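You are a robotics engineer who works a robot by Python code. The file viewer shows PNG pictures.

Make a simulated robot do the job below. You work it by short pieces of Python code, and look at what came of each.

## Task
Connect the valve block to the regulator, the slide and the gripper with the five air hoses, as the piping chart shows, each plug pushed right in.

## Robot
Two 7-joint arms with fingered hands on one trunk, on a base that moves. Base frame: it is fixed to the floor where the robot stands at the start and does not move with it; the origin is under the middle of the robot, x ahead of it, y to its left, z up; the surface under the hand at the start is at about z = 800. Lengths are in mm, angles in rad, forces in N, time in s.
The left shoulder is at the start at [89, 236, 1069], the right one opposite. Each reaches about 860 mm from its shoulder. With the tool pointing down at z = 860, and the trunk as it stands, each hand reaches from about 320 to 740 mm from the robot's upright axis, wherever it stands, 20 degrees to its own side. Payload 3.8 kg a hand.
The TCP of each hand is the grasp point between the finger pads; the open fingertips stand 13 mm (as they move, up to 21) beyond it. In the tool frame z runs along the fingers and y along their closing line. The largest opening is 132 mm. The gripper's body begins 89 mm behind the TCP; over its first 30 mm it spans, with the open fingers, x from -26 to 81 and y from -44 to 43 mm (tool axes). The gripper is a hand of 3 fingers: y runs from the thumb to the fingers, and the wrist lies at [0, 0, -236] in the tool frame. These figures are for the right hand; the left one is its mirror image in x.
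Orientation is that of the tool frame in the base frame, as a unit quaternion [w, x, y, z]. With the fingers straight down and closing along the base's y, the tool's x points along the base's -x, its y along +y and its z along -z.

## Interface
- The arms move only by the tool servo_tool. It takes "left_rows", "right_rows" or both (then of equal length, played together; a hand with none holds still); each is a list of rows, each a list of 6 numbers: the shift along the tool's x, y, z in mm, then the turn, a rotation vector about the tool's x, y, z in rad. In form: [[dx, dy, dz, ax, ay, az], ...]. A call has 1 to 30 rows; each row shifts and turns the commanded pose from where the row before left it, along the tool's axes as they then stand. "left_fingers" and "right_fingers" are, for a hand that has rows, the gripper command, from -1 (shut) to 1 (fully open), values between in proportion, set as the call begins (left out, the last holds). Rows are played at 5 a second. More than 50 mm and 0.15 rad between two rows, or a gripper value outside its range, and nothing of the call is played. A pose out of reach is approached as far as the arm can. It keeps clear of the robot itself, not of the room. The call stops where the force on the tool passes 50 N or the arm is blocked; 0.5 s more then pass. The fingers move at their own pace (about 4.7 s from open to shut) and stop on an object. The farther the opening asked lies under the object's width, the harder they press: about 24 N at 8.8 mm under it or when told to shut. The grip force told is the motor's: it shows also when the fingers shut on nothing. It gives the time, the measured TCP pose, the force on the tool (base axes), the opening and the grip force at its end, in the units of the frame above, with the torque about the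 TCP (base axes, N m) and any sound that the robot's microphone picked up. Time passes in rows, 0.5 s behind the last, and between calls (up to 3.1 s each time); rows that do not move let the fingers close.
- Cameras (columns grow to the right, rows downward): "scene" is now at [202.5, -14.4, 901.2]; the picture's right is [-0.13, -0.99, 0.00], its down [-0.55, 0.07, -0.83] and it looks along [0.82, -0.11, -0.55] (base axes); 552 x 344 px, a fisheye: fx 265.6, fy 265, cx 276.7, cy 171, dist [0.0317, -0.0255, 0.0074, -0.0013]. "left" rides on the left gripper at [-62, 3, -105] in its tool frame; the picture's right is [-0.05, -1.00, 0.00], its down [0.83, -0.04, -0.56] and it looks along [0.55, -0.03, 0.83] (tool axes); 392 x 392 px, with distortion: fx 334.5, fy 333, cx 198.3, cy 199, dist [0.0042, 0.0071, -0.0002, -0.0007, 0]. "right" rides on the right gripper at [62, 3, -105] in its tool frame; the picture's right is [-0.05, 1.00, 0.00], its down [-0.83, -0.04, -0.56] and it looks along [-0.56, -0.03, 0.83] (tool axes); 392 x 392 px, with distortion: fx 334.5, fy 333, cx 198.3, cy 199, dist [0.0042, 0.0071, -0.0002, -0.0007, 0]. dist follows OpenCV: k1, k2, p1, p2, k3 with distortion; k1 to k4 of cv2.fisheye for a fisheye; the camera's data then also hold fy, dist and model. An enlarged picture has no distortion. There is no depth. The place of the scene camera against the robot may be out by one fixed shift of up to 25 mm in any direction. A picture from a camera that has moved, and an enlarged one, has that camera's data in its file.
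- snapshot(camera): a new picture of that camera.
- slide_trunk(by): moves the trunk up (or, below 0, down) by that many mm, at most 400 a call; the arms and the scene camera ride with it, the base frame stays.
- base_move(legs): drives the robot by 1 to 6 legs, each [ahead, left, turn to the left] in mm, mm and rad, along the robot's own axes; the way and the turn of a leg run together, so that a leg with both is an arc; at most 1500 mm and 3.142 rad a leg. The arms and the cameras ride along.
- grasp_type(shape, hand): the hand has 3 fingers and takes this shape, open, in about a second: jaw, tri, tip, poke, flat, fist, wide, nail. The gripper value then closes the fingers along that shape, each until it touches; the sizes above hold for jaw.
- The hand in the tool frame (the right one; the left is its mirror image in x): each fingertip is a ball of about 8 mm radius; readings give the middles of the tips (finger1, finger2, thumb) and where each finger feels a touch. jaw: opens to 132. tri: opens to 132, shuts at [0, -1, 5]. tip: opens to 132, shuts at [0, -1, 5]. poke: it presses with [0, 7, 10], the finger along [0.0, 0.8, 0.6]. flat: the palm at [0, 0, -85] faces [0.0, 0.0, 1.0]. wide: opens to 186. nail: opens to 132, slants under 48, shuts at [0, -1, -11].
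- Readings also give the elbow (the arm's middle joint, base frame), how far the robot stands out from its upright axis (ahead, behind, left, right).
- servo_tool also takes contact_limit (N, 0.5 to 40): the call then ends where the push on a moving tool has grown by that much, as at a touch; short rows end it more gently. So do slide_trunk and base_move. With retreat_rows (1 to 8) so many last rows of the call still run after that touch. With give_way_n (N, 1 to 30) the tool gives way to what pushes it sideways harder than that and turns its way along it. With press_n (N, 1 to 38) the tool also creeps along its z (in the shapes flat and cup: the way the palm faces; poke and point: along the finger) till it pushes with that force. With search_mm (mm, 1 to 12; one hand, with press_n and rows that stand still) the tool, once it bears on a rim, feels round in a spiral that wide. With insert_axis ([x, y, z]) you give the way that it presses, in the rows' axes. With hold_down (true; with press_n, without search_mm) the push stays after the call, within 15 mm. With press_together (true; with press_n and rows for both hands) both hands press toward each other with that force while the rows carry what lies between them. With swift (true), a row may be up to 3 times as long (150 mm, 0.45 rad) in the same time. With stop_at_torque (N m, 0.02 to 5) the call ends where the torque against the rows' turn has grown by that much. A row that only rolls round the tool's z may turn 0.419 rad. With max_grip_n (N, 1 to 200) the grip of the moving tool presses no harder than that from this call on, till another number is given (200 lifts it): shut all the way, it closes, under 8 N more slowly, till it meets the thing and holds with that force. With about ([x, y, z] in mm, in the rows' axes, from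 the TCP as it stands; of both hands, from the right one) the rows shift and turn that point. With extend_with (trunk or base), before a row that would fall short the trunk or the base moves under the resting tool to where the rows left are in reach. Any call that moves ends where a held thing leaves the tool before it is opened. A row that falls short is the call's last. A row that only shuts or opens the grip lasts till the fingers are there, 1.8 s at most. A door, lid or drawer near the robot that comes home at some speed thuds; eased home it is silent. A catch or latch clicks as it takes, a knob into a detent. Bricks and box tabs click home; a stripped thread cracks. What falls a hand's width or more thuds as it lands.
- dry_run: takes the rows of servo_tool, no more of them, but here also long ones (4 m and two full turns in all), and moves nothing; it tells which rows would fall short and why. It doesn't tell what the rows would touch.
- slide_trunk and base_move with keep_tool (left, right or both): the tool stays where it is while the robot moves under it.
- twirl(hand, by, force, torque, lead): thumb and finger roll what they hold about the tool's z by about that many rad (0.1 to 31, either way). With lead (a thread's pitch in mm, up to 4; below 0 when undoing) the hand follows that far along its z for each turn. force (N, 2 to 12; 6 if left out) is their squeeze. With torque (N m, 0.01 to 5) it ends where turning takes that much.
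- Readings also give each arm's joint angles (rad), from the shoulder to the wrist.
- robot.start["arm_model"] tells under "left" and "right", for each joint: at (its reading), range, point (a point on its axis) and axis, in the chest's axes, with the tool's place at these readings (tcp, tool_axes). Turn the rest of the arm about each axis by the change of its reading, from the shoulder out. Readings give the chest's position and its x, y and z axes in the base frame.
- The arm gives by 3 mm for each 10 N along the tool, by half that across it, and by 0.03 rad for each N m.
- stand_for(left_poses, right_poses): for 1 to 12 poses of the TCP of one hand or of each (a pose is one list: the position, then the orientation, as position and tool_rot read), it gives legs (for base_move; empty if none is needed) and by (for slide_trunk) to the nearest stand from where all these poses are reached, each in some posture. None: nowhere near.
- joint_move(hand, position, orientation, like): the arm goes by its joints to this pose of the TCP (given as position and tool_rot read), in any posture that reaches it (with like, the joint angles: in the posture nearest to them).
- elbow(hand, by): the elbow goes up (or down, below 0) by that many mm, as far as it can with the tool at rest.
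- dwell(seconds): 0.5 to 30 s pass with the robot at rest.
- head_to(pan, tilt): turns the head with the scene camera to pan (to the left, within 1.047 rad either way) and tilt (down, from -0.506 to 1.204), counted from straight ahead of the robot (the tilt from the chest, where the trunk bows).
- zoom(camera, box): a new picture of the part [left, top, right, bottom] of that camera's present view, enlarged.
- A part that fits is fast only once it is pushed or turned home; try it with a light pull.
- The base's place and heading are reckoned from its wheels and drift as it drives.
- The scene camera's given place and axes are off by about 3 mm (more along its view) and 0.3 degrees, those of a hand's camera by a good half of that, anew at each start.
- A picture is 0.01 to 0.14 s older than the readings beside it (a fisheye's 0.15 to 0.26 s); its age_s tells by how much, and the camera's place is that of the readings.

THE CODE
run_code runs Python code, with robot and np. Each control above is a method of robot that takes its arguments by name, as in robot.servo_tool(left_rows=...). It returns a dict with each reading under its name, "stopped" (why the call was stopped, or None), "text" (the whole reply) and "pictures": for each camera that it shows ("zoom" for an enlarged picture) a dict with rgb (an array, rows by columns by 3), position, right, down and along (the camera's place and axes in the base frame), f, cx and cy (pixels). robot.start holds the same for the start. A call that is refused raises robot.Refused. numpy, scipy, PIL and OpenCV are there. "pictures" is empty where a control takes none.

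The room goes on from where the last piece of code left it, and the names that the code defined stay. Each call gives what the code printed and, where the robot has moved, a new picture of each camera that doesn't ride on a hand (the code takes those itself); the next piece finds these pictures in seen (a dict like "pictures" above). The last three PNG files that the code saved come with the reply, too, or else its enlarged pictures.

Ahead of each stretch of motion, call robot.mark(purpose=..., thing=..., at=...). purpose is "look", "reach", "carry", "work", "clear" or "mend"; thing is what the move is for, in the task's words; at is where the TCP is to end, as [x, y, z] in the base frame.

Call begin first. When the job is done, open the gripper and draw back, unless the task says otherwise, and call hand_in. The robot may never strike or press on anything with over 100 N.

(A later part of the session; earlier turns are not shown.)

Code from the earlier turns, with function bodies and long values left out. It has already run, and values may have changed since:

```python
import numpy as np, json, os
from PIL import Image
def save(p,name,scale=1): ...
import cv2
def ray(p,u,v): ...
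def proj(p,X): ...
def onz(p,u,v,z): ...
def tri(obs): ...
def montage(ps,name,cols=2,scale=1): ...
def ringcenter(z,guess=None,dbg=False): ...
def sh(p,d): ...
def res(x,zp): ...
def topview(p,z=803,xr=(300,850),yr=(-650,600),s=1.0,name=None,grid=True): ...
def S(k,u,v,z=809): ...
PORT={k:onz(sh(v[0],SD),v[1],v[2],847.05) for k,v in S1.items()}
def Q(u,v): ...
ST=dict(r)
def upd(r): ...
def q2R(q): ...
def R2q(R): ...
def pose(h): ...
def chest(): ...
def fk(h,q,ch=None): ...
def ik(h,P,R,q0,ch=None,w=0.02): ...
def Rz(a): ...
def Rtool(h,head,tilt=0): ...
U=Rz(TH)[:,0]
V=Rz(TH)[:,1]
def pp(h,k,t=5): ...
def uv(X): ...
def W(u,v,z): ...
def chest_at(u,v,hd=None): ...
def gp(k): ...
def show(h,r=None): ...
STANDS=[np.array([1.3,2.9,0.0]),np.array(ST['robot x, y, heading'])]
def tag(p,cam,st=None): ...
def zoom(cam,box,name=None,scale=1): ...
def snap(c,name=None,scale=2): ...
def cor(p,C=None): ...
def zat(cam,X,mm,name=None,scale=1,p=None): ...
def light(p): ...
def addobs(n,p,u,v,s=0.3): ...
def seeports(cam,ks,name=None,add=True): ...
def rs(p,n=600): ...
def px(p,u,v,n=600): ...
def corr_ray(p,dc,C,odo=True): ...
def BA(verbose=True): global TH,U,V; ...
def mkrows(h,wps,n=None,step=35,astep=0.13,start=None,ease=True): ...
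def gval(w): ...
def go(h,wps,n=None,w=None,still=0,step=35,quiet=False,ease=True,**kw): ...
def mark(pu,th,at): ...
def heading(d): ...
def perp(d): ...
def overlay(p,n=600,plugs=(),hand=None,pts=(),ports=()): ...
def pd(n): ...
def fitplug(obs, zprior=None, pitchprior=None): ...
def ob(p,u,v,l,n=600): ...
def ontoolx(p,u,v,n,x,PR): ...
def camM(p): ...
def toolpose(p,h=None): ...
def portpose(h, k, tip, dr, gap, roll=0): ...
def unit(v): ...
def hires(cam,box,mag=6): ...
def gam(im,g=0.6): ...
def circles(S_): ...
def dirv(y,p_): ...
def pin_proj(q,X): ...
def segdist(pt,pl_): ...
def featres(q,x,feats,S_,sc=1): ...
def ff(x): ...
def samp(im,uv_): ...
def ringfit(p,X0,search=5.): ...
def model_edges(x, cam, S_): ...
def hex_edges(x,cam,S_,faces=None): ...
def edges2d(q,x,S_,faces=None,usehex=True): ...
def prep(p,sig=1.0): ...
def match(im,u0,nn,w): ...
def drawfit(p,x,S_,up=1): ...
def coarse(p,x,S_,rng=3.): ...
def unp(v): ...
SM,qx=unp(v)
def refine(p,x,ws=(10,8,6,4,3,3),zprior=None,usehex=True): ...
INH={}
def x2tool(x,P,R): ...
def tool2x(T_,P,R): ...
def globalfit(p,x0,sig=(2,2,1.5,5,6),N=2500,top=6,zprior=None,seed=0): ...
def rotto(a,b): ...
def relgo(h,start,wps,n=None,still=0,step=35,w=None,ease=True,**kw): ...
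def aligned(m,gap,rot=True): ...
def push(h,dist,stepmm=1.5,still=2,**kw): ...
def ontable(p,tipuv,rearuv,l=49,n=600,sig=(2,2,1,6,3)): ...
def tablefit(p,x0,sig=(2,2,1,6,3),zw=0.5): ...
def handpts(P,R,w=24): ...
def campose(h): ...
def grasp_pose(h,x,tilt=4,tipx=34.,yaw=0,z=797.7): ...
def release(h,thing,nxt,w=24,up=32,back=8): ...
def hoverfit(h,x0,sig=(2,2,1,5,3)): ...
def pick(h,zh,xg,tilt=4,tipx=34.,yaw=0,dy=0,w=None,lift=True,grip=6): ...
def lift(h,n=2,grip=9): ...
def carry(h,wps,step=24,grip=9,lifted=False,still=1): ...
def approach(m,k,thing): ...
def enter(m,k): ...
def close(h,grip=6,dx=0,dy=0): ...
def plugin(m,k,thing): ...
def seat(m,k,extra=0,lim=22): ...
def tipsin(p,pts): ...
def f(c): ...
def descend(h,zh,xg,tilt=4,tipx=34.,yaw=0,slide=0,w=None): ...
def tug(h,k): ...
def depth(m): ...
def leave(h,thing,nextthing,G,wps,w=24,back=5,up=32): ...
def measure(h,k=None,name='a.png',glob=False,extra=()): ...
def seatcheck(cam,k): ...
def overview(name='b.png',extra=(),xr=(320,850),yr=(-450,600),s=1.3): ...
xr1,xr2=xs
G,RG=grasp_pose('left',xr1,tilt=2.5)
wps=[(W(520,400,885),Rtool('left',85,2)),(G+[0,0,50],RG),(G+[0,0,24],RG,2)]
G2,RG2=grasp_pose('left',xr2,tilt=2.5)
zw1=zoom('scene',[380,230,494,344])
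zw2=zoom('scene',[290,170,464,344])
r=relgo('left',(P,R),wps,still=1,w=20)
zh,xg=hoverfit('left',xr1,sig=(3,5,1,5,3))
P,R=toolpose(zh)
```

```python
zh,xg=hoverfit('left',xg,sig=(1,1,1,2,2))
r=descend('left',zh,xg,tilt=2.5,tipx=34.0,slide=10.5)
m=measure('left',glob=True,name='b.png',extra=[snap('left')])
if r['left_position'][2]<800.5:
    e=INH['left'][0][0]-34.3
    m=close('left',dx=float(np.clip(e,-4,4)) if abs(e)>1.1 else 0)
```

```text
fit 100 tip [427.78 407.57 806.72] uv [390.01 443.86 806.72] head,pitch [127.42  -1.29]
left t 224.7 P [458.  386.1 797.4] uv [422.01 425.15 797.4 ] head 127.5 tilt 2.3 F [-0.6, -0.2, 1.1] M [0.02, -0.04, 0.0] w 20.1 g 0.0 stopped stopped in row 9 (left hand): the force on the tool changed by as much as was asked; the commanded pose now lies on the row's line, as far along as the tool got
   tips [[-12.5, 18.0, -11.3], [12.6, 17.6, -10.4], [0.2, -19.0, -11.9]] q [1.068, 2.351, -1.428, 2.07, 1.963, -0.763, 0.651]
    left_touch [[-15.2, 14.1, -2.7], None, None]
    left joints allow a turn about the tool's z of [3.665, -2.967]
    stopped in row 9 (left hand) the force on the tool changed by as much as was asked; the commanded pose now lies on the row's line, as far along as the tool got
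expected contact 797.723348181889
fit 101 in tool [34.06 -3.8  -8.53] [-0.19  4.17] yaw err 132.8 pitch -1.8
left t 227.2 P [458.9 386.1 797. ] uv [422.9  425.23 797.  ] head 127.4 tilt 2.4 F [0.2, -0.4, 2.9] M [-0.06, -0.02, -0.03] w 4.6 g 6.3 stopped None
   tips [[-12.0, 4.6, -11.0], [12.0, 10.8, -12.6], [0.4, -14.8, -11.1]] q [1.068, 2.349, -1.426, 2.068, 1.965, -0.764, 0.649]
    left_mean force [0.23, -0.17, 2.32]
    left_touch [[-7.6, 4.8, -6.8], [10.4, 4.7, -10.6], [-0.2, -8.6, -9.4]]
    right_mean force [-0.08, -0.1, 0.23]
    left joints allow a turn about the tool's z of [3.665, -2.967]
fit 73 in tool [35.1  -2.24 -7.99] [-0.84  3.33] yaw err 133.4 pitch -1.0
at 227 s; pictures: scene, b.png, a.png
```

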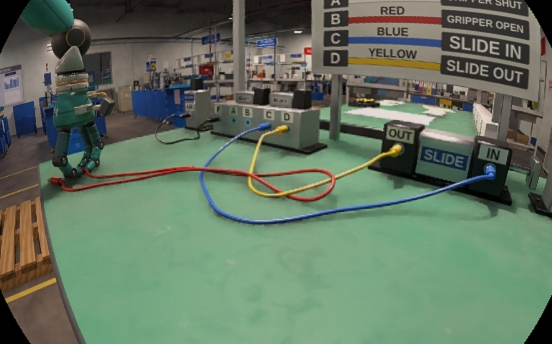

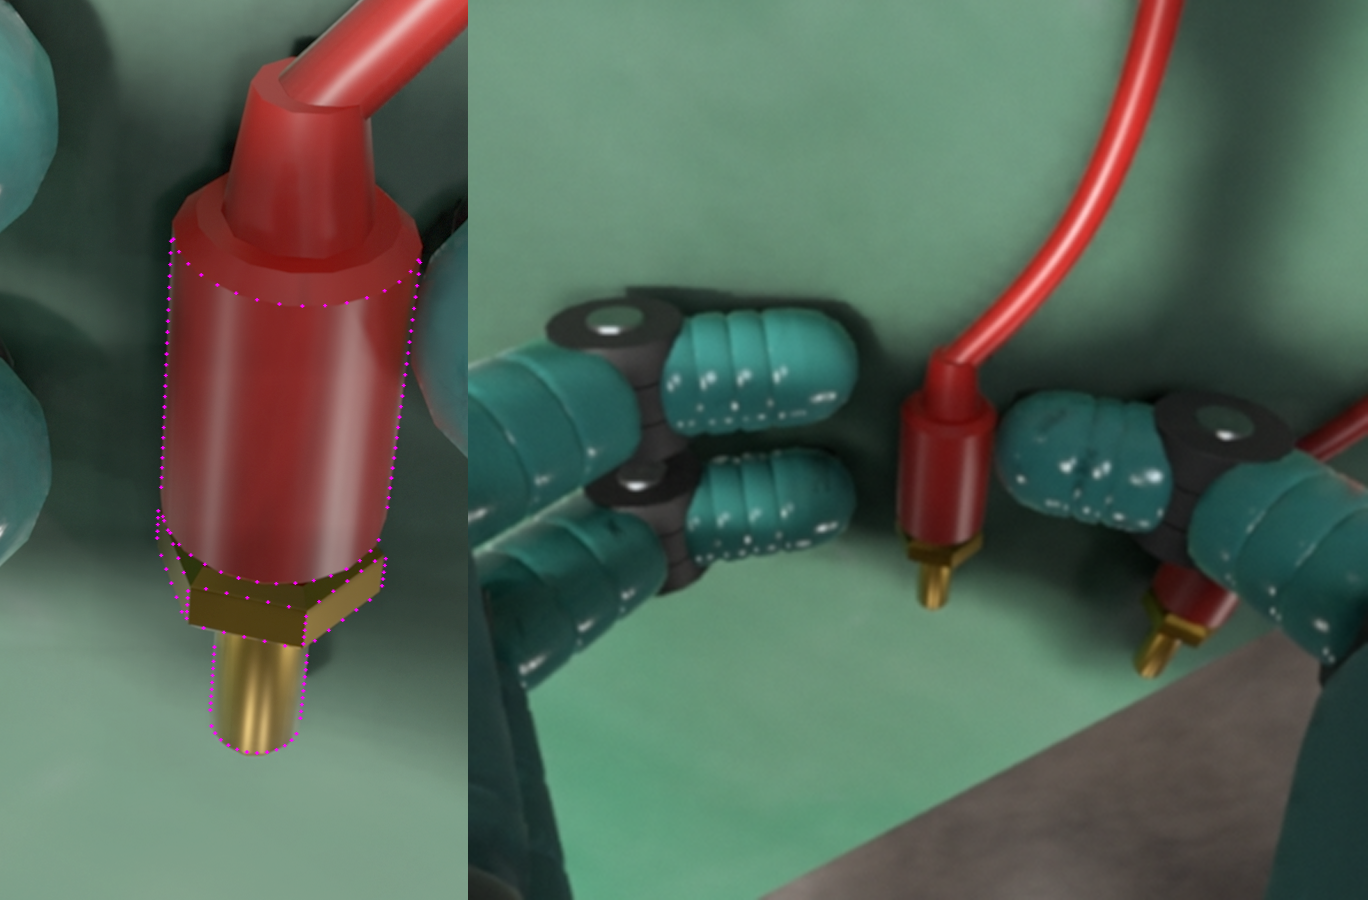

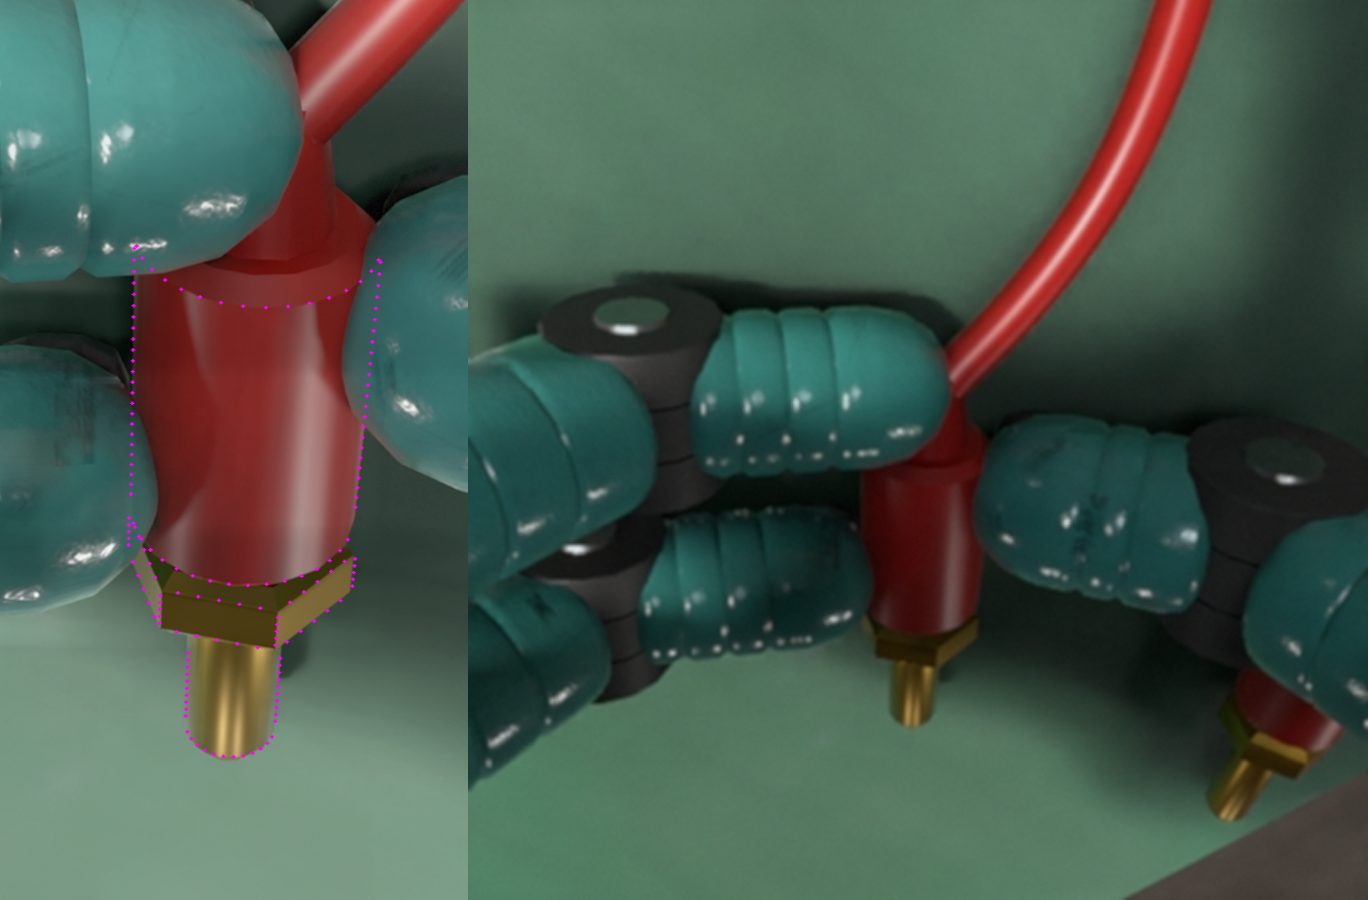

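```python
import inspect
m=measure('left',glob=True,extra=[zoom('left',[60,40,340,320])])
print(ST.keys())
print({k:ST[k] for k in ST if k.startswith('left')})
```

```text
fit 72 in tool [35.18 -2.24 -7.93] [-0.83  3.26] yaw err 133.3 pitch -1.0
dict_keys(['stopped', 'text', 'clock', 'left_position', 'left_tool_rot', 'left_wrist_force', 'left_moment', 'left_gripper_width', 'left_gripper_force', 'left_shape', 'left_fingertips', 'left_joint angles', 'left_elbow', 'right_position', 'right_tool_rot', 'right_wrist_force', 'right_moment', 'right_gripper_width', 'right_gripper_force', 'right_shape', 'right_fingertips', 'right_joint angles', 'right_elbow', 'trunk travel left (down, up)', 'robot x, y, heading', 'stands out', 'chest position', 'chest axes', 'head pan, tilt', 'pictures', "left joints allow a turn about the tool's z of", 'left_touch', 'stopped in row 8 (left hand)', 'left_mean force', 'right_mean force', 'heard', 'stopped in row 6 (left hand)', 'stopped in row 9 (left hand)', 'stopped in row 7 (left hand)', 'stopped in row 4 (left hand)', "right joints allow a turn about the tool's z of", 'right_touch', 'stopped in row 9 (right hand)', 'stopped in row 6 (right hand)', 'stopped in row 11 (right hand)'])
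{'left_position': [458.9, 386.1, 797.0], 'left_tool_rot': [-0.019, 0.443, 0.896, 0.009], 'left_wrist_force': [0.2, -0.4, 2.9], 'left_moment': [-0.06, -0.02, -0.03], 'left_gripper_width': 4.6, 'left_gripper_force': 6.3, 'left_shape': 'nail', 'left_fingertips': [[-12.0, 4.6, -11.0], [12.0, 10.8, -12.6], [0.4, -14.8, -11.1]], 'left_joint angles': [1.068, 2.349, -1.426, 2.068, 1.965, -0.764, 0.649], 'left_elbow': [257.9, 341.3, 1246.3], "left joints allow a turn about the tool's z of": [3.665, -2.967], 'left_touch': [[-7.6, 4.8, -6.8], [10.4, 4.7, -10.6], [-0.2, -8.6, -9.4]], 'left_mean force': [0.23, -0.17, 2.32]}
at 227 s; pictures: a.png
```

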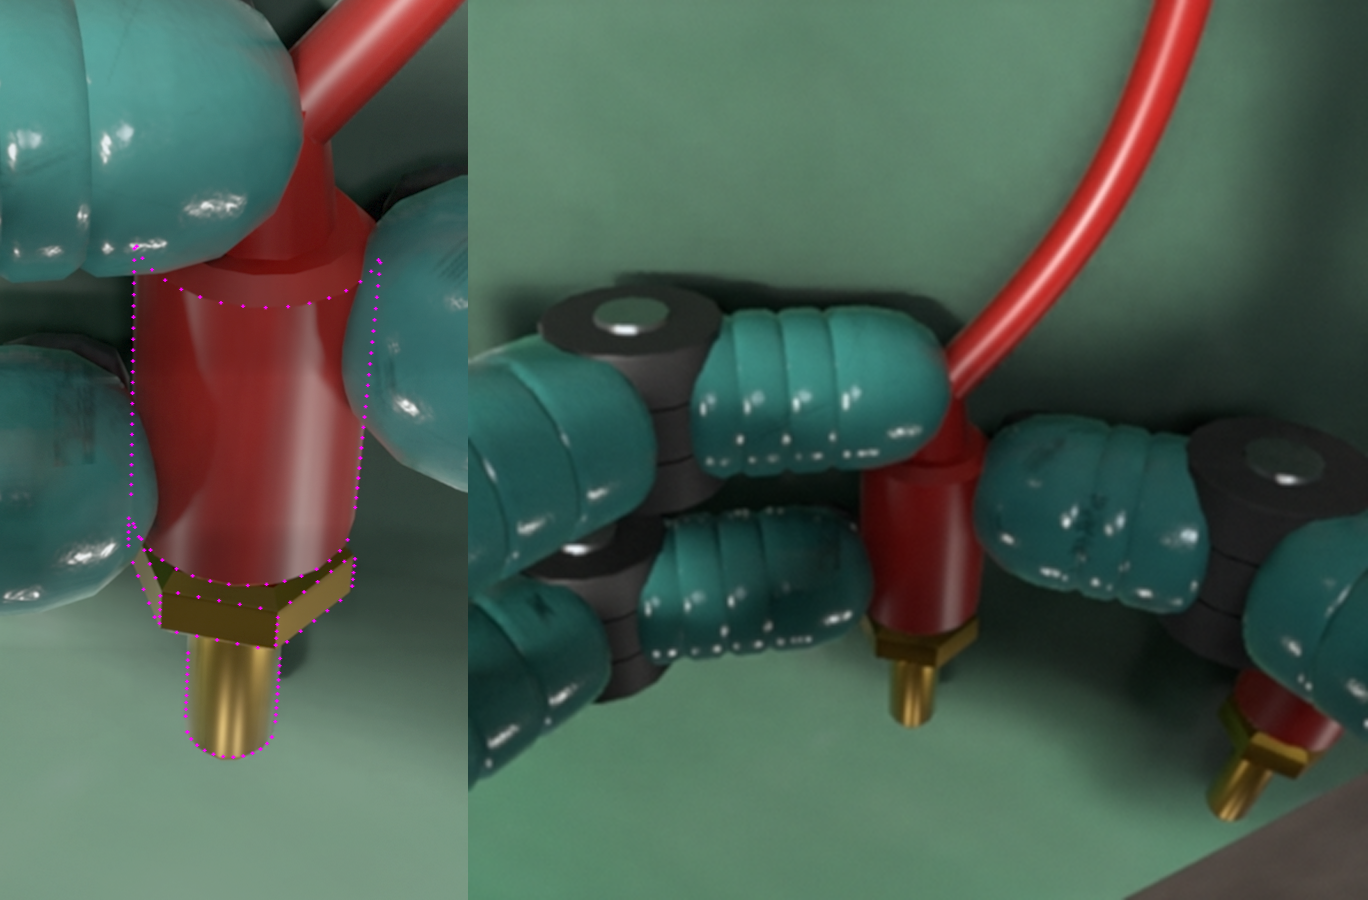

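```python
h='left'
P,R=campose(h)
mark('mend','red hose plug',P+R[:,0]*2.5)
r=upd(robot.servo_tool(left_rows=[[0,0,-0.3,0,0,0],[0,0,-0.3,0,0,0],[0.]*6,[2.3,0,0,0,0,0]],left_fingers=gval(21)));show(h,r)
t,d,e=INH[h];INH[h]=(np.array([t[0]-2.3,t[1],t[2]]),d,e)
m=measure(h,glob=True,extra=[zoom(h,[60,40,340,320])])
```

```text
left t 229.2 P [456.6 387.1 797.4] uv [420.52 426.02 797.4 ] head 127.6 tilt 2.4 F [0.7, 0.5, 0.1] M [-0.01, 0.01, 0.0] w 21.1 g 0.1 stopped None
   tips [[-11.7, 19.2, -10.4], [11.7, 16.6, -12.3], [0.4, -17.4, -13.0]] q [1.068, 2.353, -1.433, 2.066, 1.969, -0.759, 0.642]
    left joints allow a turn about the tool's z of [3.665, -2.967]
fit 114 in tool [32.41 -2.42 -8.17] [-1.64  5.31] yaw err 134.2 pitch -2.9
at 229 s; pictures: scene, a.png
```

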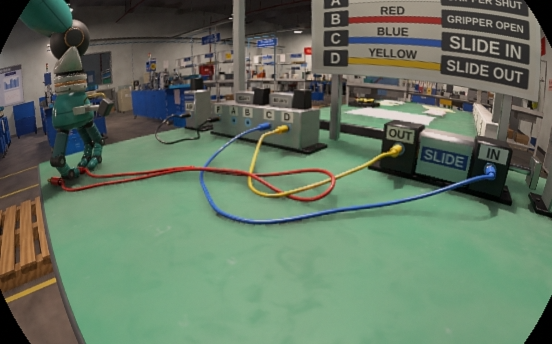

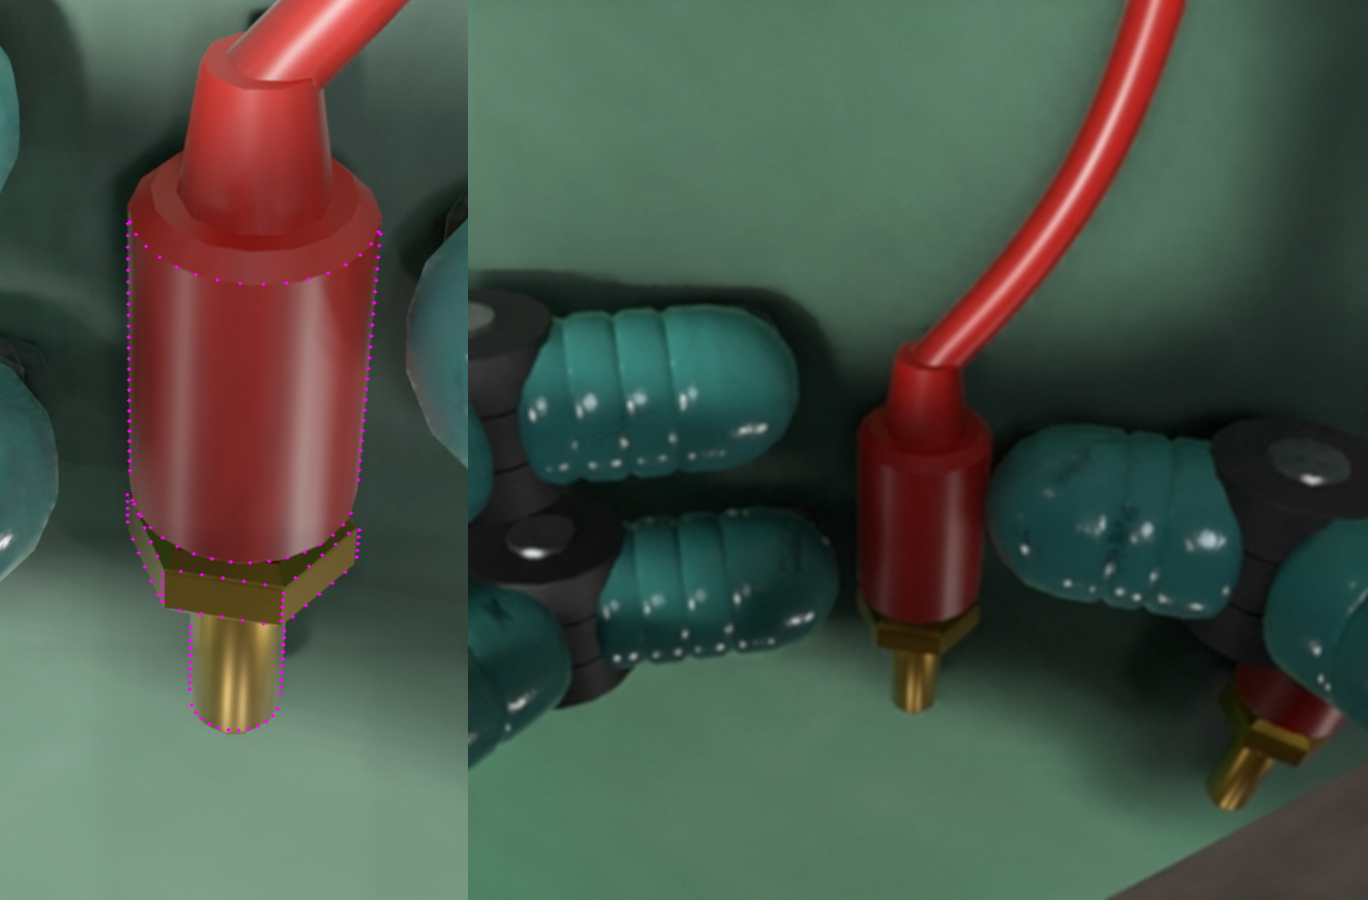

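```python
m=close('left')
```

```text
left t 231.4 P [457.2 387.1 796.6] uv [421.12 426.07 796.6 ] head 127.6 tilt 2.3 F [1.1, 0.5, 3.5] M [-0.02, -0.04, -0.04] w 9.6 g 6.3 stopped None
   tips [[-12.2, 11.7, -12.0], [12.5, 11.5, -10.8], [0.4, -13.3, -13.1]] q [1.068, 2.351, -1.433, 2.065, 1.965, -0.756, 0.644]
    left_mean force [0.2, 0.41, 2.76]
    left_touch [[-9.8, 11.1, -6.1], [11.1, 5.8, -11.2], [0.9, -7.3, -11.1]]
    right_mean force [-0.04, -0.09, -0.09]
    left joints allow a turn about the tool's z of [3.665, -2.967]
fit 79 in tool [33.19 -5.04 -9.05] [-8.71  3.32] yaw err 141.3 pitch -1.0
at 232 s; pictures: scene, a.png
```

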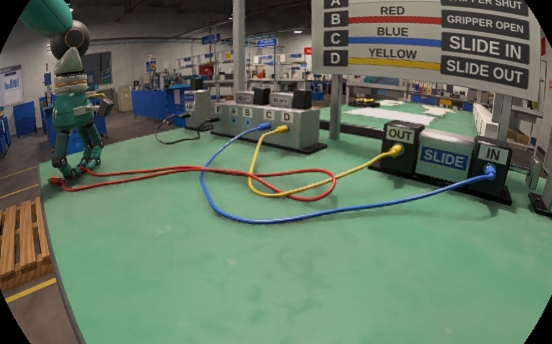

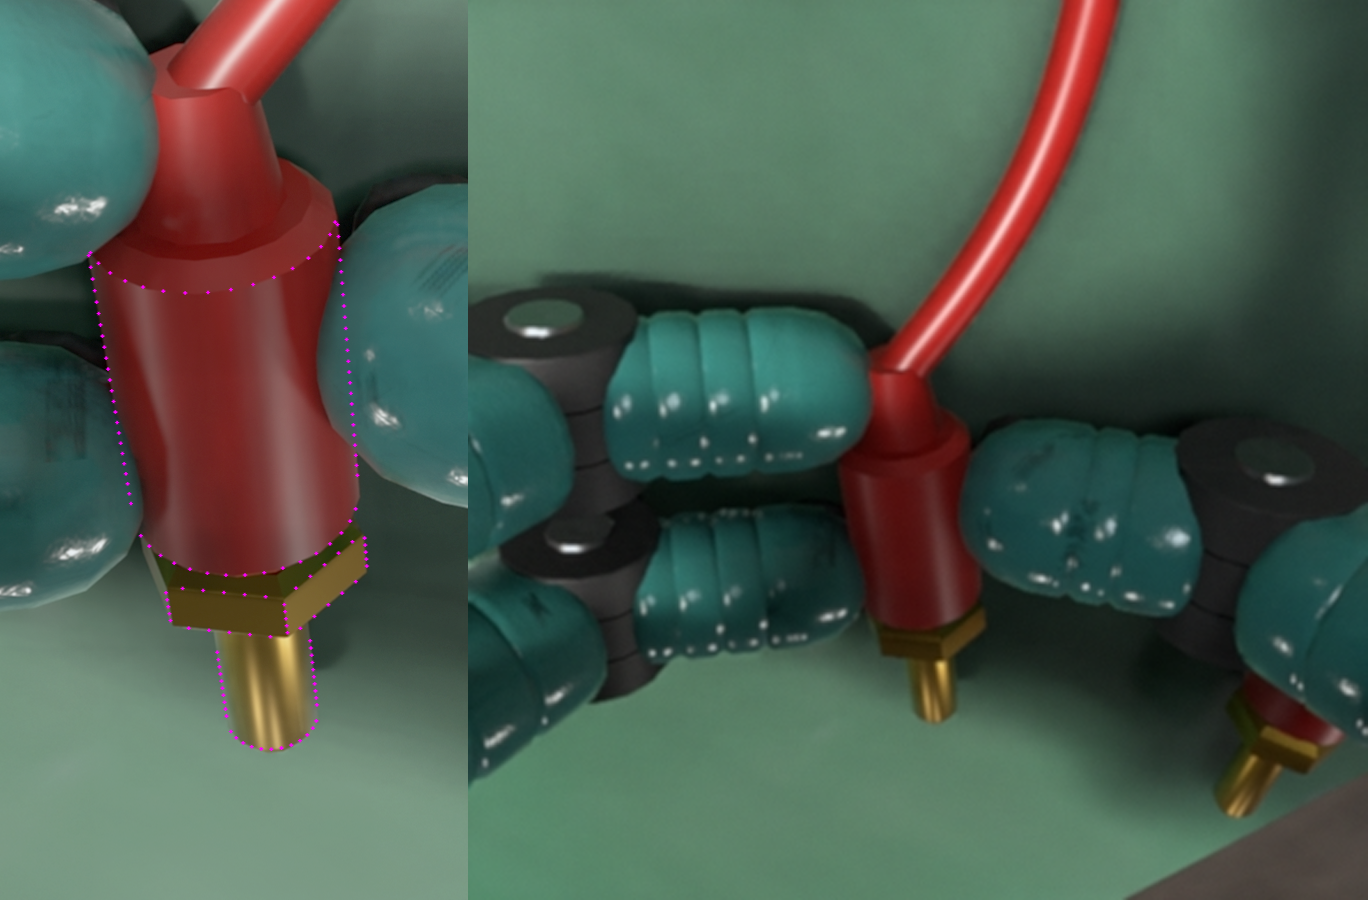

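```python
def uvmap(name='b.png',ur=(370,800),vr=(-480,620),s=1.25,z=802.5,extra=()):
    tl=[cor(snap('scene'))]+[cor(zoom('scene',[x,y,x+130,y+130])) for y in (100,214) for x in (10,110,210,310,410)]+[cor(e) for e in extra]
    us=np.arange(ur[1],ur[0],-1/s);vs=np.arange(vr[1],vr[0],-1/s)
    O=W(0,0,z);X=O+us[:,None,None]*U+vs[None,:,None]*V
    out=np.zeros(X.shape[:2]+(3,),np.uint8)
    for p in tl:
        uu=proj(p,X.reshape(-1,3)).reshape(X.shape[:2]+(2,)).astype(np.float32);H_,W_=p['rgb'].shape[:2]
        ok=(uu[...,0]>1)&(uu[...,0]<W_-2)&(uu[...,1]>1)&(uu[...,1]<H_-2)&(((X-p['position'])@np.array(p['along']))>0)
        im=cv2.remap(np.ascontiguousarray(p['rgb']),uu[...,0],uu[...,1],cv2.INTER_LINEAR);out[ok]=im[ok]
    for u in range(400,ur[1],100):
        y=int((ur[1]-u)*s);cv2.line(out,(0,y),(out.shape[1],y),(255,255,255),1);cv2.putText(out,str(u),(2,y-3),0,0.45,(255,255,0),1)
    for v in range(-800,vr[1],100):
        x=int((vr[1]-v)*s);cv2.line(out,(x,0),(x,out.shape[0]),(255,255,255),1);cv2.putText(out,str(v),(x+2,12),0,0.45,(255,255,0),1)
    Image.fromarray(out).save(name);return out
o=uvmap()
Pp,Rp=portpose('left','B',INH['left'][0],INH['left'][1],16);print(uv(Pp),heading(Rp[:,0]))
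```

```text
[706.61 330.76 832.91] -13.83549186565847
at 232 s; pictures: b.png
```

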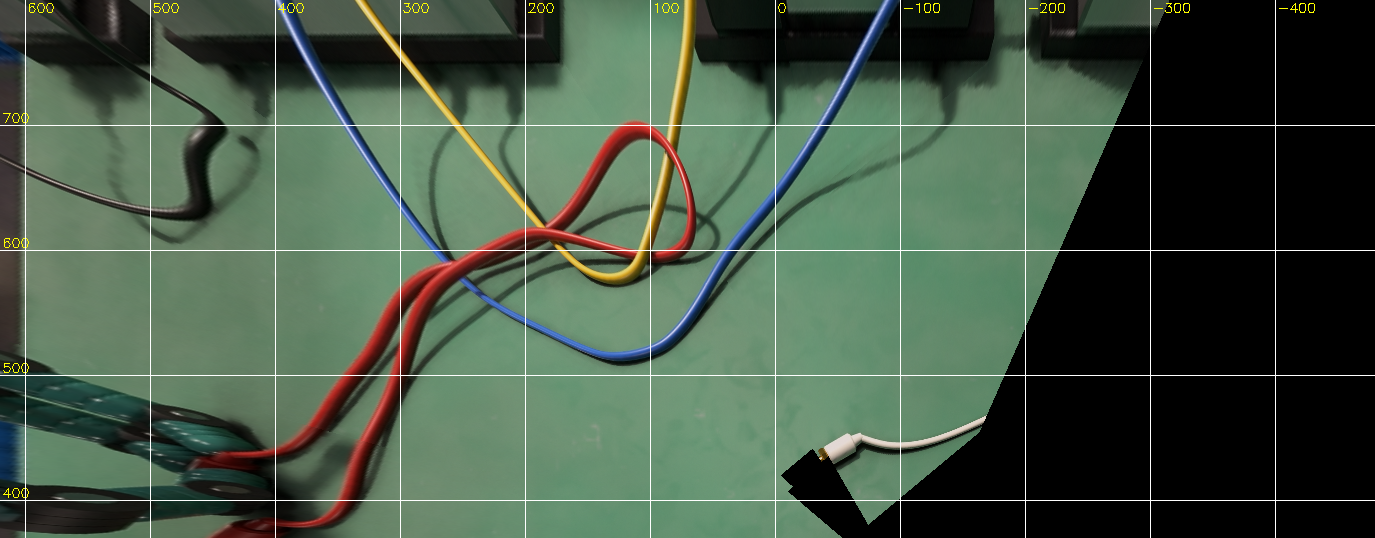

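```python
h='left';k='B'
Pp,Rp=portpose(h,k,INH[h][0],INH[h][1],16,roll=-2);Pp[2]+=2
wps=[(W(455,436,842),Rtool(h,112,2.4)),(W(530,440,856),Rtool(h,78,2.5)),(W(610,400,860),Rtool(h,36,2.5)),(W(670,346,845),Rtool(h,-3,3)),(Pp,Rp,2.5)]
P,R=campose(h)
rows=lift(h)+mkrows(h,wps,step=22,start=(P+[0,0,20],R));print(len(rows))
print(robot.dry_run(left_rows=rows[:30])['text'][:400])
```

```text
25
every row is in reach
left fingertips at the last pose, as now bent (base frame): [[719.0, 257.0, 844.0], [742.0, 252.0, 845.0], [736.0, 279.0, 845.0]]
at 232 s; pictures: scene
```

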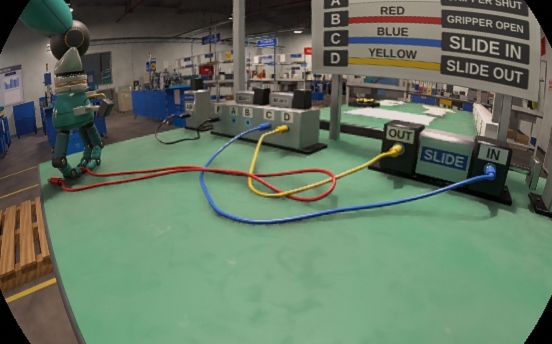

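```python
mark('carry','red hose plug to valve block port B',Pp)
r=carry(h,wps,step=22,grip=8)
m=measure(h,k,glob=True,extra=[snap(h)])
```

```text
left t 236.9 P [734.5 265.2 832.2] uv [708.13 329.21 832.2 ] head -13.6 tilt 3.3 F [-0.2, -0.1, 0.5] M [0.01, -0.02, 0.0] w 8.0 g 5.7 stopped None
   tips [[-12.1, 11.2, -10.5], [12.5, 11.5, -10.8], [0.4, -12.8, -11.7]] q [1.429, 1.58, -1.005, 1.454, 1.698, -1.414, -1.478]
    left_touch [[-5.7, 8.3, -10.6], [10.0, 5.2, -8.8], [1.0, -6.5, -9.9]]
    left joints allow a turn about the tool's z of [1.396, -4.363]
fit 92 in tool [33.8  -5.59 -7.68] [-9.32  3.2 ] yaw err 0.6 pitch -0.1
ring n 105 at [755.35 332.42 844.72] plane [755.6  332.41 844.52] port-tip [11.52  2.27  3.34]
at 237 s; pictures: scene, a.png
```

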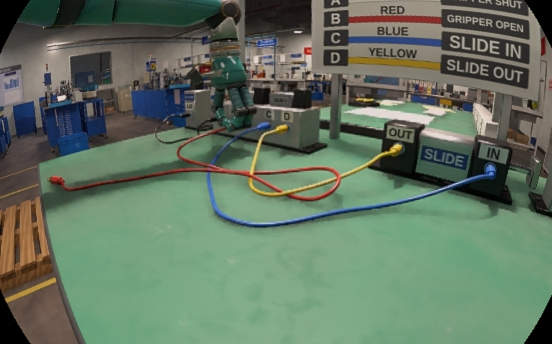

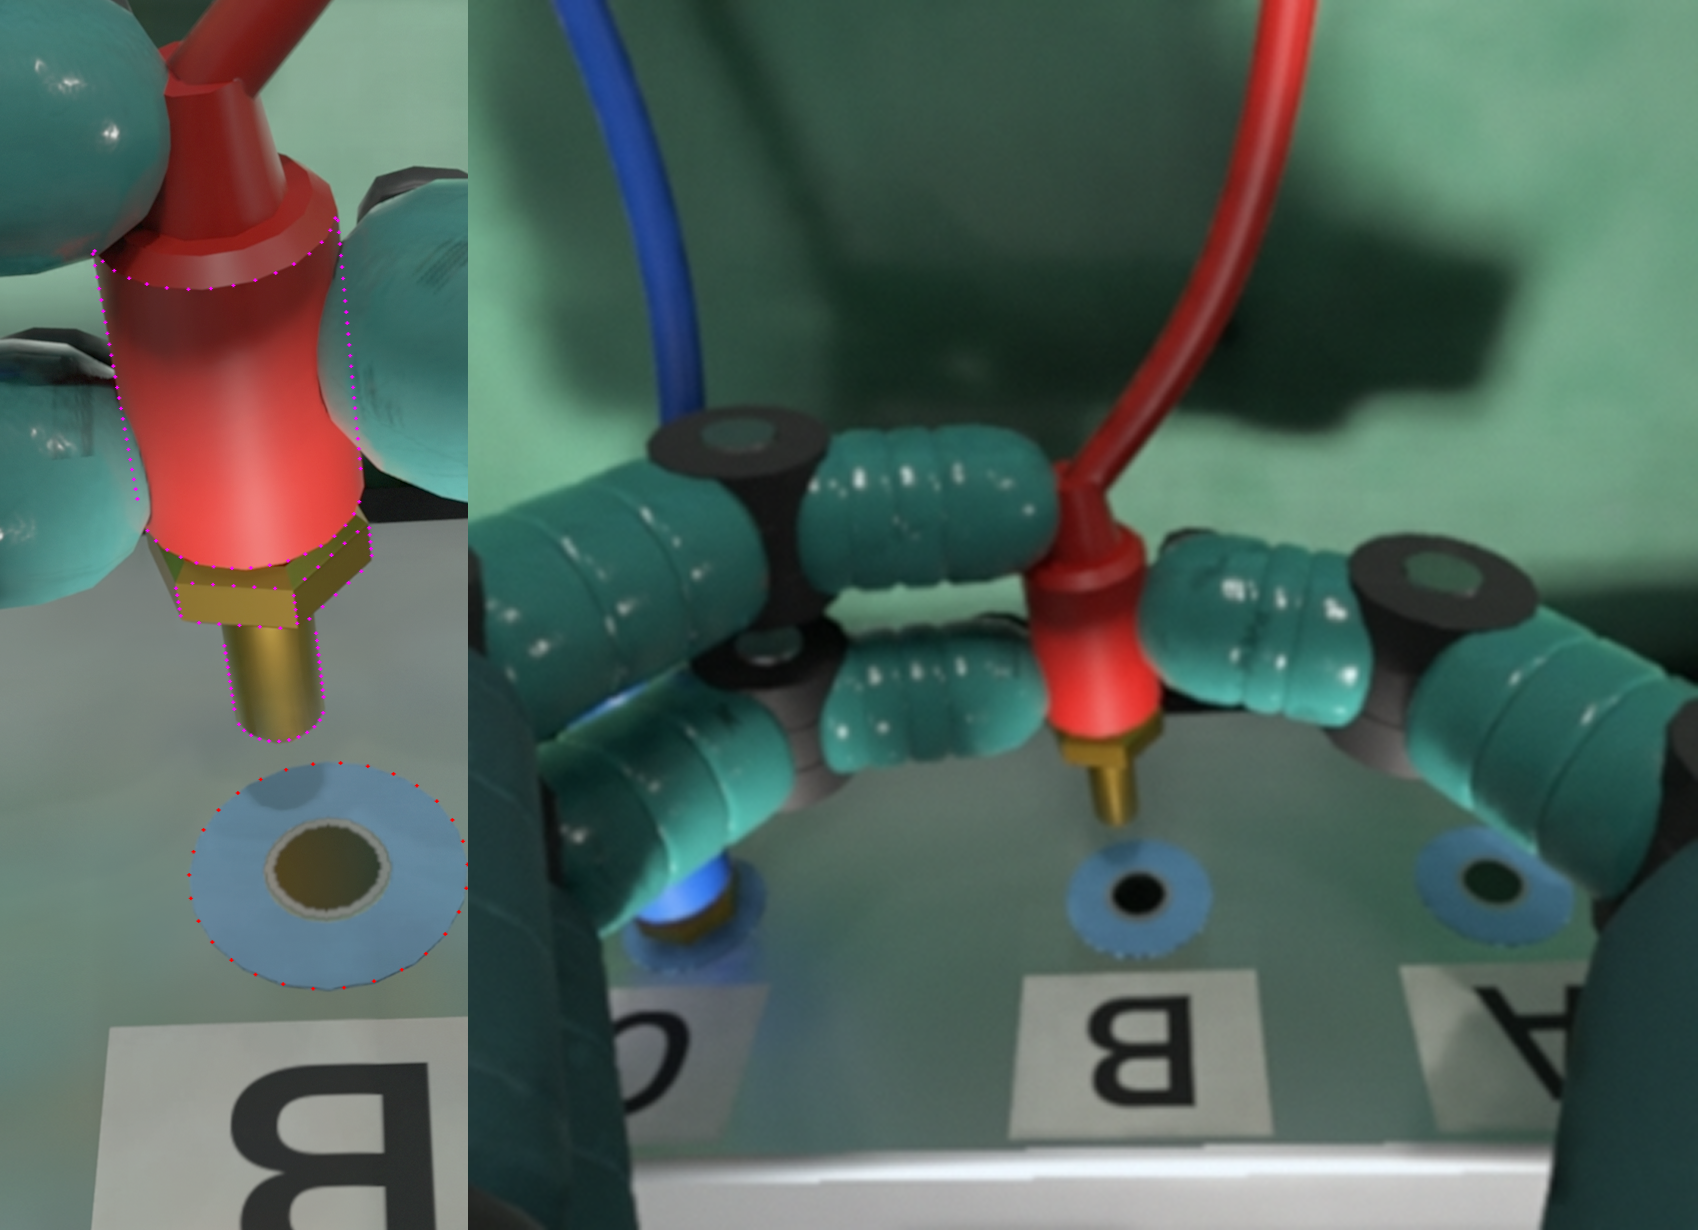

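```python
GRIP=14
m,ok=plugin(m,k,'red hose plug into valve block port B');print(ok)
```

```text
left t 238.5 P [743.4 267.4 835.4] uv [716.8  332.19 835.4 ] head -14.2 tilt 3.5 F [0.1, 0.0, 0.1] M [-0.01, -0.03, -0.01] w 8.0 g 5.3 stopped None
   tips [[-12.1, 11.2, -10.5], [12.5, 11.5, -10.8], [0.4, -12.8, -11.7]] q [1.447, 1.559, -1.002, 1.41, 1.691, -1.435, -1.506]
    left_touch [[-5.2, 7.7, -11.4], [10.5, 5.1, -10.1], [1.4, -6.9, -10.5]]
    left joints allow a turn about the tool's z of [1.396, -4.538]
fit 92 in tool [33.8  -5.62 -7.75] [-9.37  3.1 ] yaw err 0.2 pitch -0.1
ring n 105 at [754.2  333.31 844.89] plane [755.6  333.16 843.63] port-tip [ 4.02 -0.98 -0.65]
left t 241.1 P [752.  265.  834.5] uv [725.58 330.56 834.5 ] head -14.2 tilt 3.2 F [-3.0, 0.2, -0.2] M [-0.02, -0.03, 0.04] w 7.9 g 8.3 stopped None
   tips [[-12.6, 11.9, -10.9], [12.5, 11.5, -10.8], [0.4, -12.8, -11.7]] q [1.461, 1.527, -1.002, 1.37, 1.677, -1.447, -1.517]
    left_touch [[-5.6, 7.6, -10.2], [9.1, 6.0, -10.1], [0.8, -6.6, -9.7]]
    left joints allow a turn about the tool's z of [1.396, -4.538]
fit 80 in tool [33.27 -5.4  -8.36] [-9.21  2.54] yaw err 0.1 pitch 0.5
ring n 92 at [756.12 333.09 843.46] plane [755.6  333.15 843.97] port-tip [-3.39 -0.01 -0.23]
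depth 3.48
left t 243.4 P [760.3 265.3 834.3] uv [733.82 331.59 834.3 ] head -14.2 tilt 2.9 F [-22.7, 1.9, 0.0] M [-0.04, -0.22, -0.09] w 6.6 g 14.8 stopped None
   tips [[-12.0, 9.8, -11.5], [11.5, 10.7, -11.0], [-0.6, -12.3, -12.6]] q [1.489, 1.475, -1.005, 1.293, 1.655, -1.48, -1.543]
    left_mean force [-22.46, 1.28, 0.01]
    left_touch [[-7.5, 5.9, -6.5], [10.6, 5.6, -9.9], [1.4, -6.0, -11.2]]
    right_mean force [0.36, 0.24, -0.44]
    left joints allow a turn about the tool's z of [1.396, -4.538]
    heard snap
fit 58 in tool [33.1  -4.93 -8.76] [-9.74  1.93] yaw err 0.6 pitch 0.5
ring n 43 at [755.69 332.23 842.91] plane [755.6  332.24 843.01] port-tip [-13.2   -0.05  -0.86]
pushed 18.9673340968631 depth 13.85
left t 244.7 P [760.5 264.7 835.3] uv [734.07 331.01 835.3 ] head -14.1 tilt 3.7 F [4.9, 1.3, -0.1] M [-0.03, 0.07, -0.06] w 6.5 g 14.2 stopped None
   tips [[-12.2, 9.1, -12.1], [11.5, 10.7, -11.0], [-0.6, -12.3, -12.6]] q [1.471, 1.499, -0.995, 1.332, 1.663, -1.459, -1.529]
    left_mean force [4.29, 0.9, 0.21]
    left_touch [[-5.1, 9.8, -11.1], [11.8, 5.7, -10.6], [0.7, -6.4, -11.0]]
    right_mean force [0.06, 0.1, 0.18]
    left joints allow a turn about the tool's z of [1.396, -4.538]
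fit 56 in tool [33.98 -5.53 -7.9 ] [-9.97  3.32] yaw err 0.9 pitch -0.0
ring n 47 at [754.07 332.8  844.24] plane [755.6  332.62 842.62] port-tip [-12.71  -0.16  -1.31]
depth 13.96
True
at 245 s; pictures: scene, b.png, a.png
```

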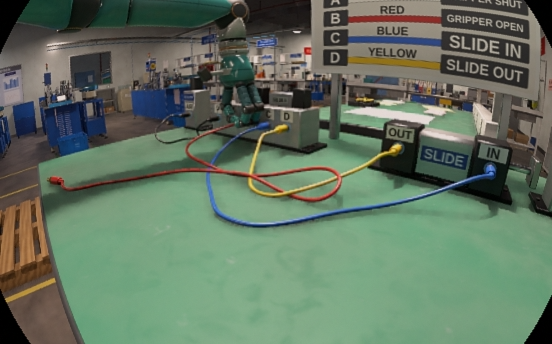

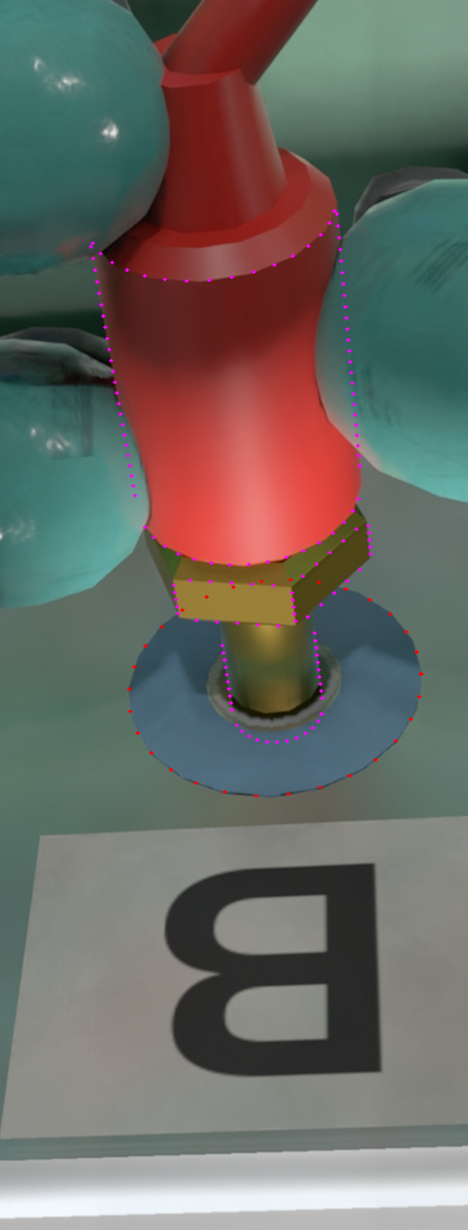

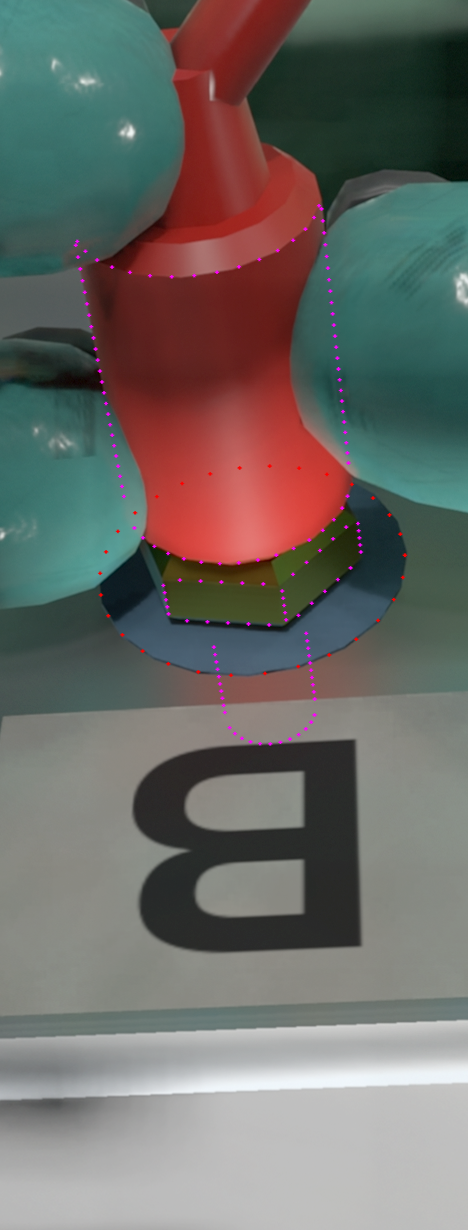

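```python
print(xr2)
z=zat('scene',xr2[:3]-25*dirv(*xr2[3:5]),110)
xr2n=tablefit(z,xr2,(4,4,1,8,3))
Image.fromarray(drawfit(z,xr2n,SM,900/z['rgb'].shape[0])).save('a.png')
o=uvmap()
```

```text
[393.15 395.91 806.57   2.03  -0.01   0.32]
fit 122 tip [394.06 397.36 806.05] uv [357.32 430.7  806.05] head,pitch [116.68  -0.37]
at 245 s; pictures: a.png, b.png
```

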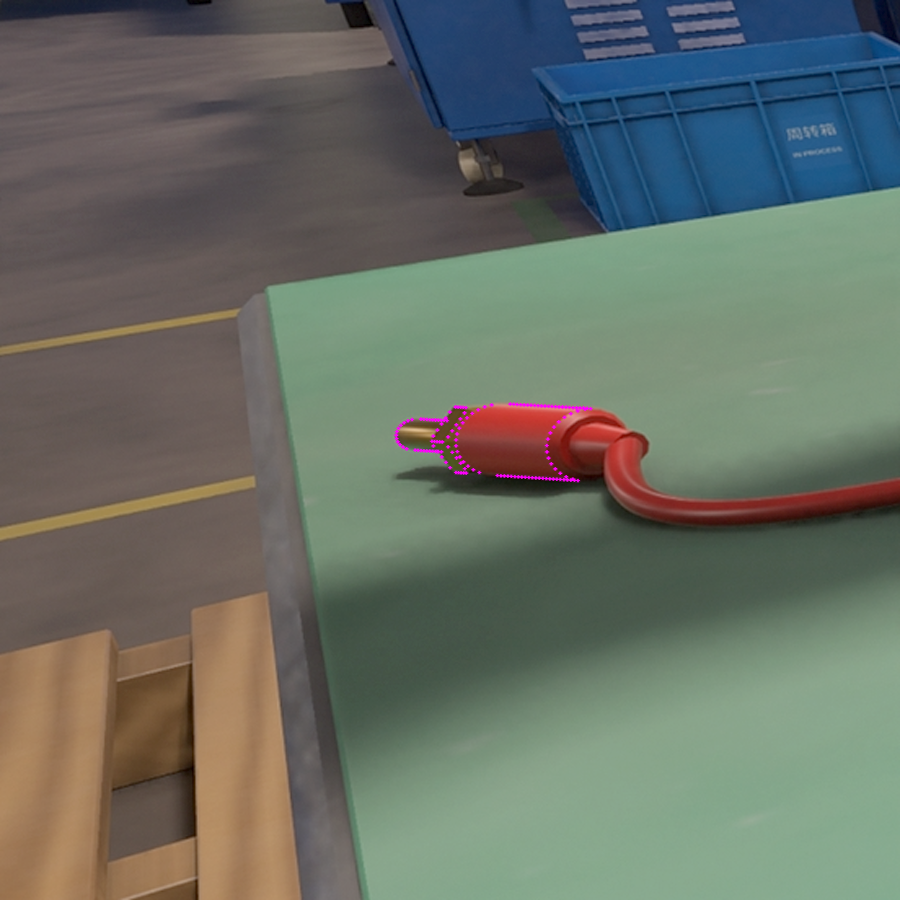

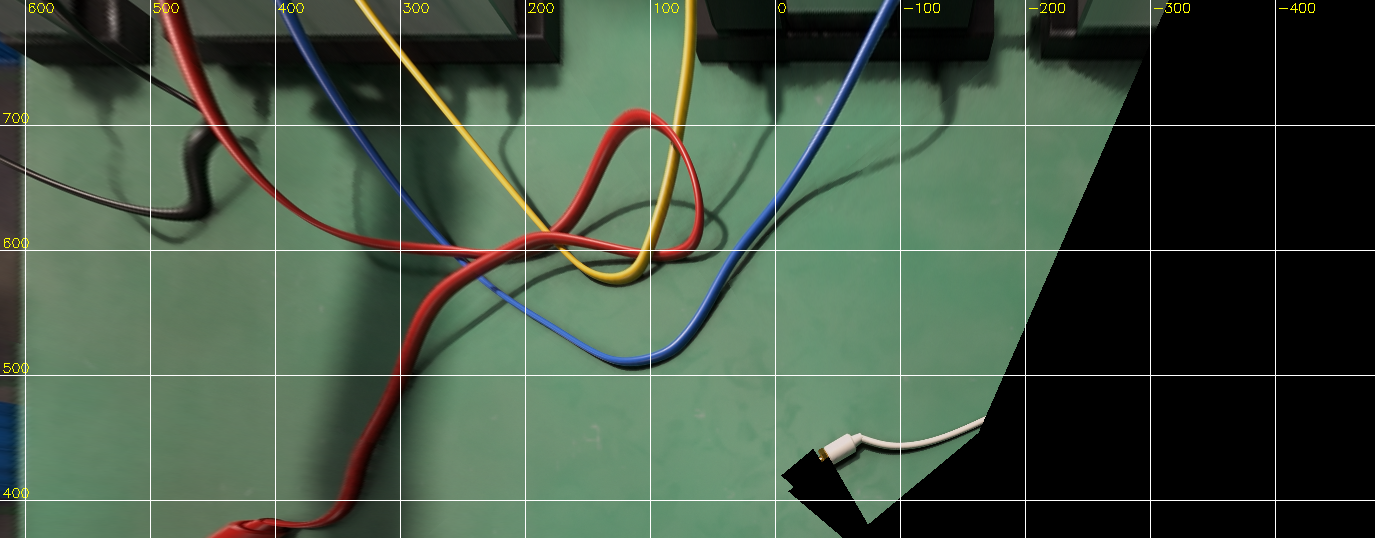

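```python
xr2=xr2n
G,RG=grasp_pose(h,xr2,tilt=2.5,tipx=33)
print(uv(G))
wps=[(W(640,350,885),Rtool(h,15,3)),(W(470,388,868),Rtool(h,85,2.5)),(G+[0,0,38]+12*U,RG),(G+[0,0,22],RG,2)]
r=leave(h,'red hose plug in port B','second red hose plug',G,wps,w=23)
zh,xg=hoverfit(h,xr2)
Image.fromarray(np.concatenate([rs(dict(rgb=drawfit(zh,xg,SM)),700) if False else cv2.resize(drawfit(zh,xg,SM),None,fx=700/zh['rgb'].shape[0],fy=700/zh['rgb'].shape[0])[:700]],1)).save('a.png')
Image.fromarray(seatcheck('scene','B')).save('b.png')
```

```text
[375.15 403.43 798.22]
left t 247.4 P [751.8 264.9 866.8] uv [725.39 330.44 866.8 ] head -14.1 tilt 3.7 F [0.0, -0.1, -0.5] M [-0.01, 0.02, -0.02] w 23.7 g 0.0 stopped None
   tips [[-12.0, 19.4, -11.3], [12.2, 19.2, -10.7], [-0.2, -20.6, -12.7]] q [1.501, 1.539, -0.965, 1.367, 1.679, -1.52, -1.513]
    left joints allow a turn about the tool's z of [1.396, -4.538]
left t 252.2 P [407.6 368.2 823.8] uv [373.39 402.85 823.8 ] head 116.8 tilt 2.5 F [1.1, 0.1, 0.2] M [-0.01, -0.02, -0.01] w 23.7 g 0.2 stopped None
   tips [[-12.0, 19.4, -11.3], [12.2, 19.2, -10.7], [-0.2, -20.6, -12.7]] q [1.157, 2.539, -1.529, 2.243, 1.939, -0.757, 0.44]
    left joints allow a turn about the tool's z of [3.491, -2.618]
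fit 105 tip [391.92 401.26 806.26] uv [354.84 434.4  806.26] head,pitch [117.42  -0.83]
B scene score 108 depth 13.94 yaw 0.7 pitch 0.1
at 252 s; pictures: scene, a.png, b.png
```

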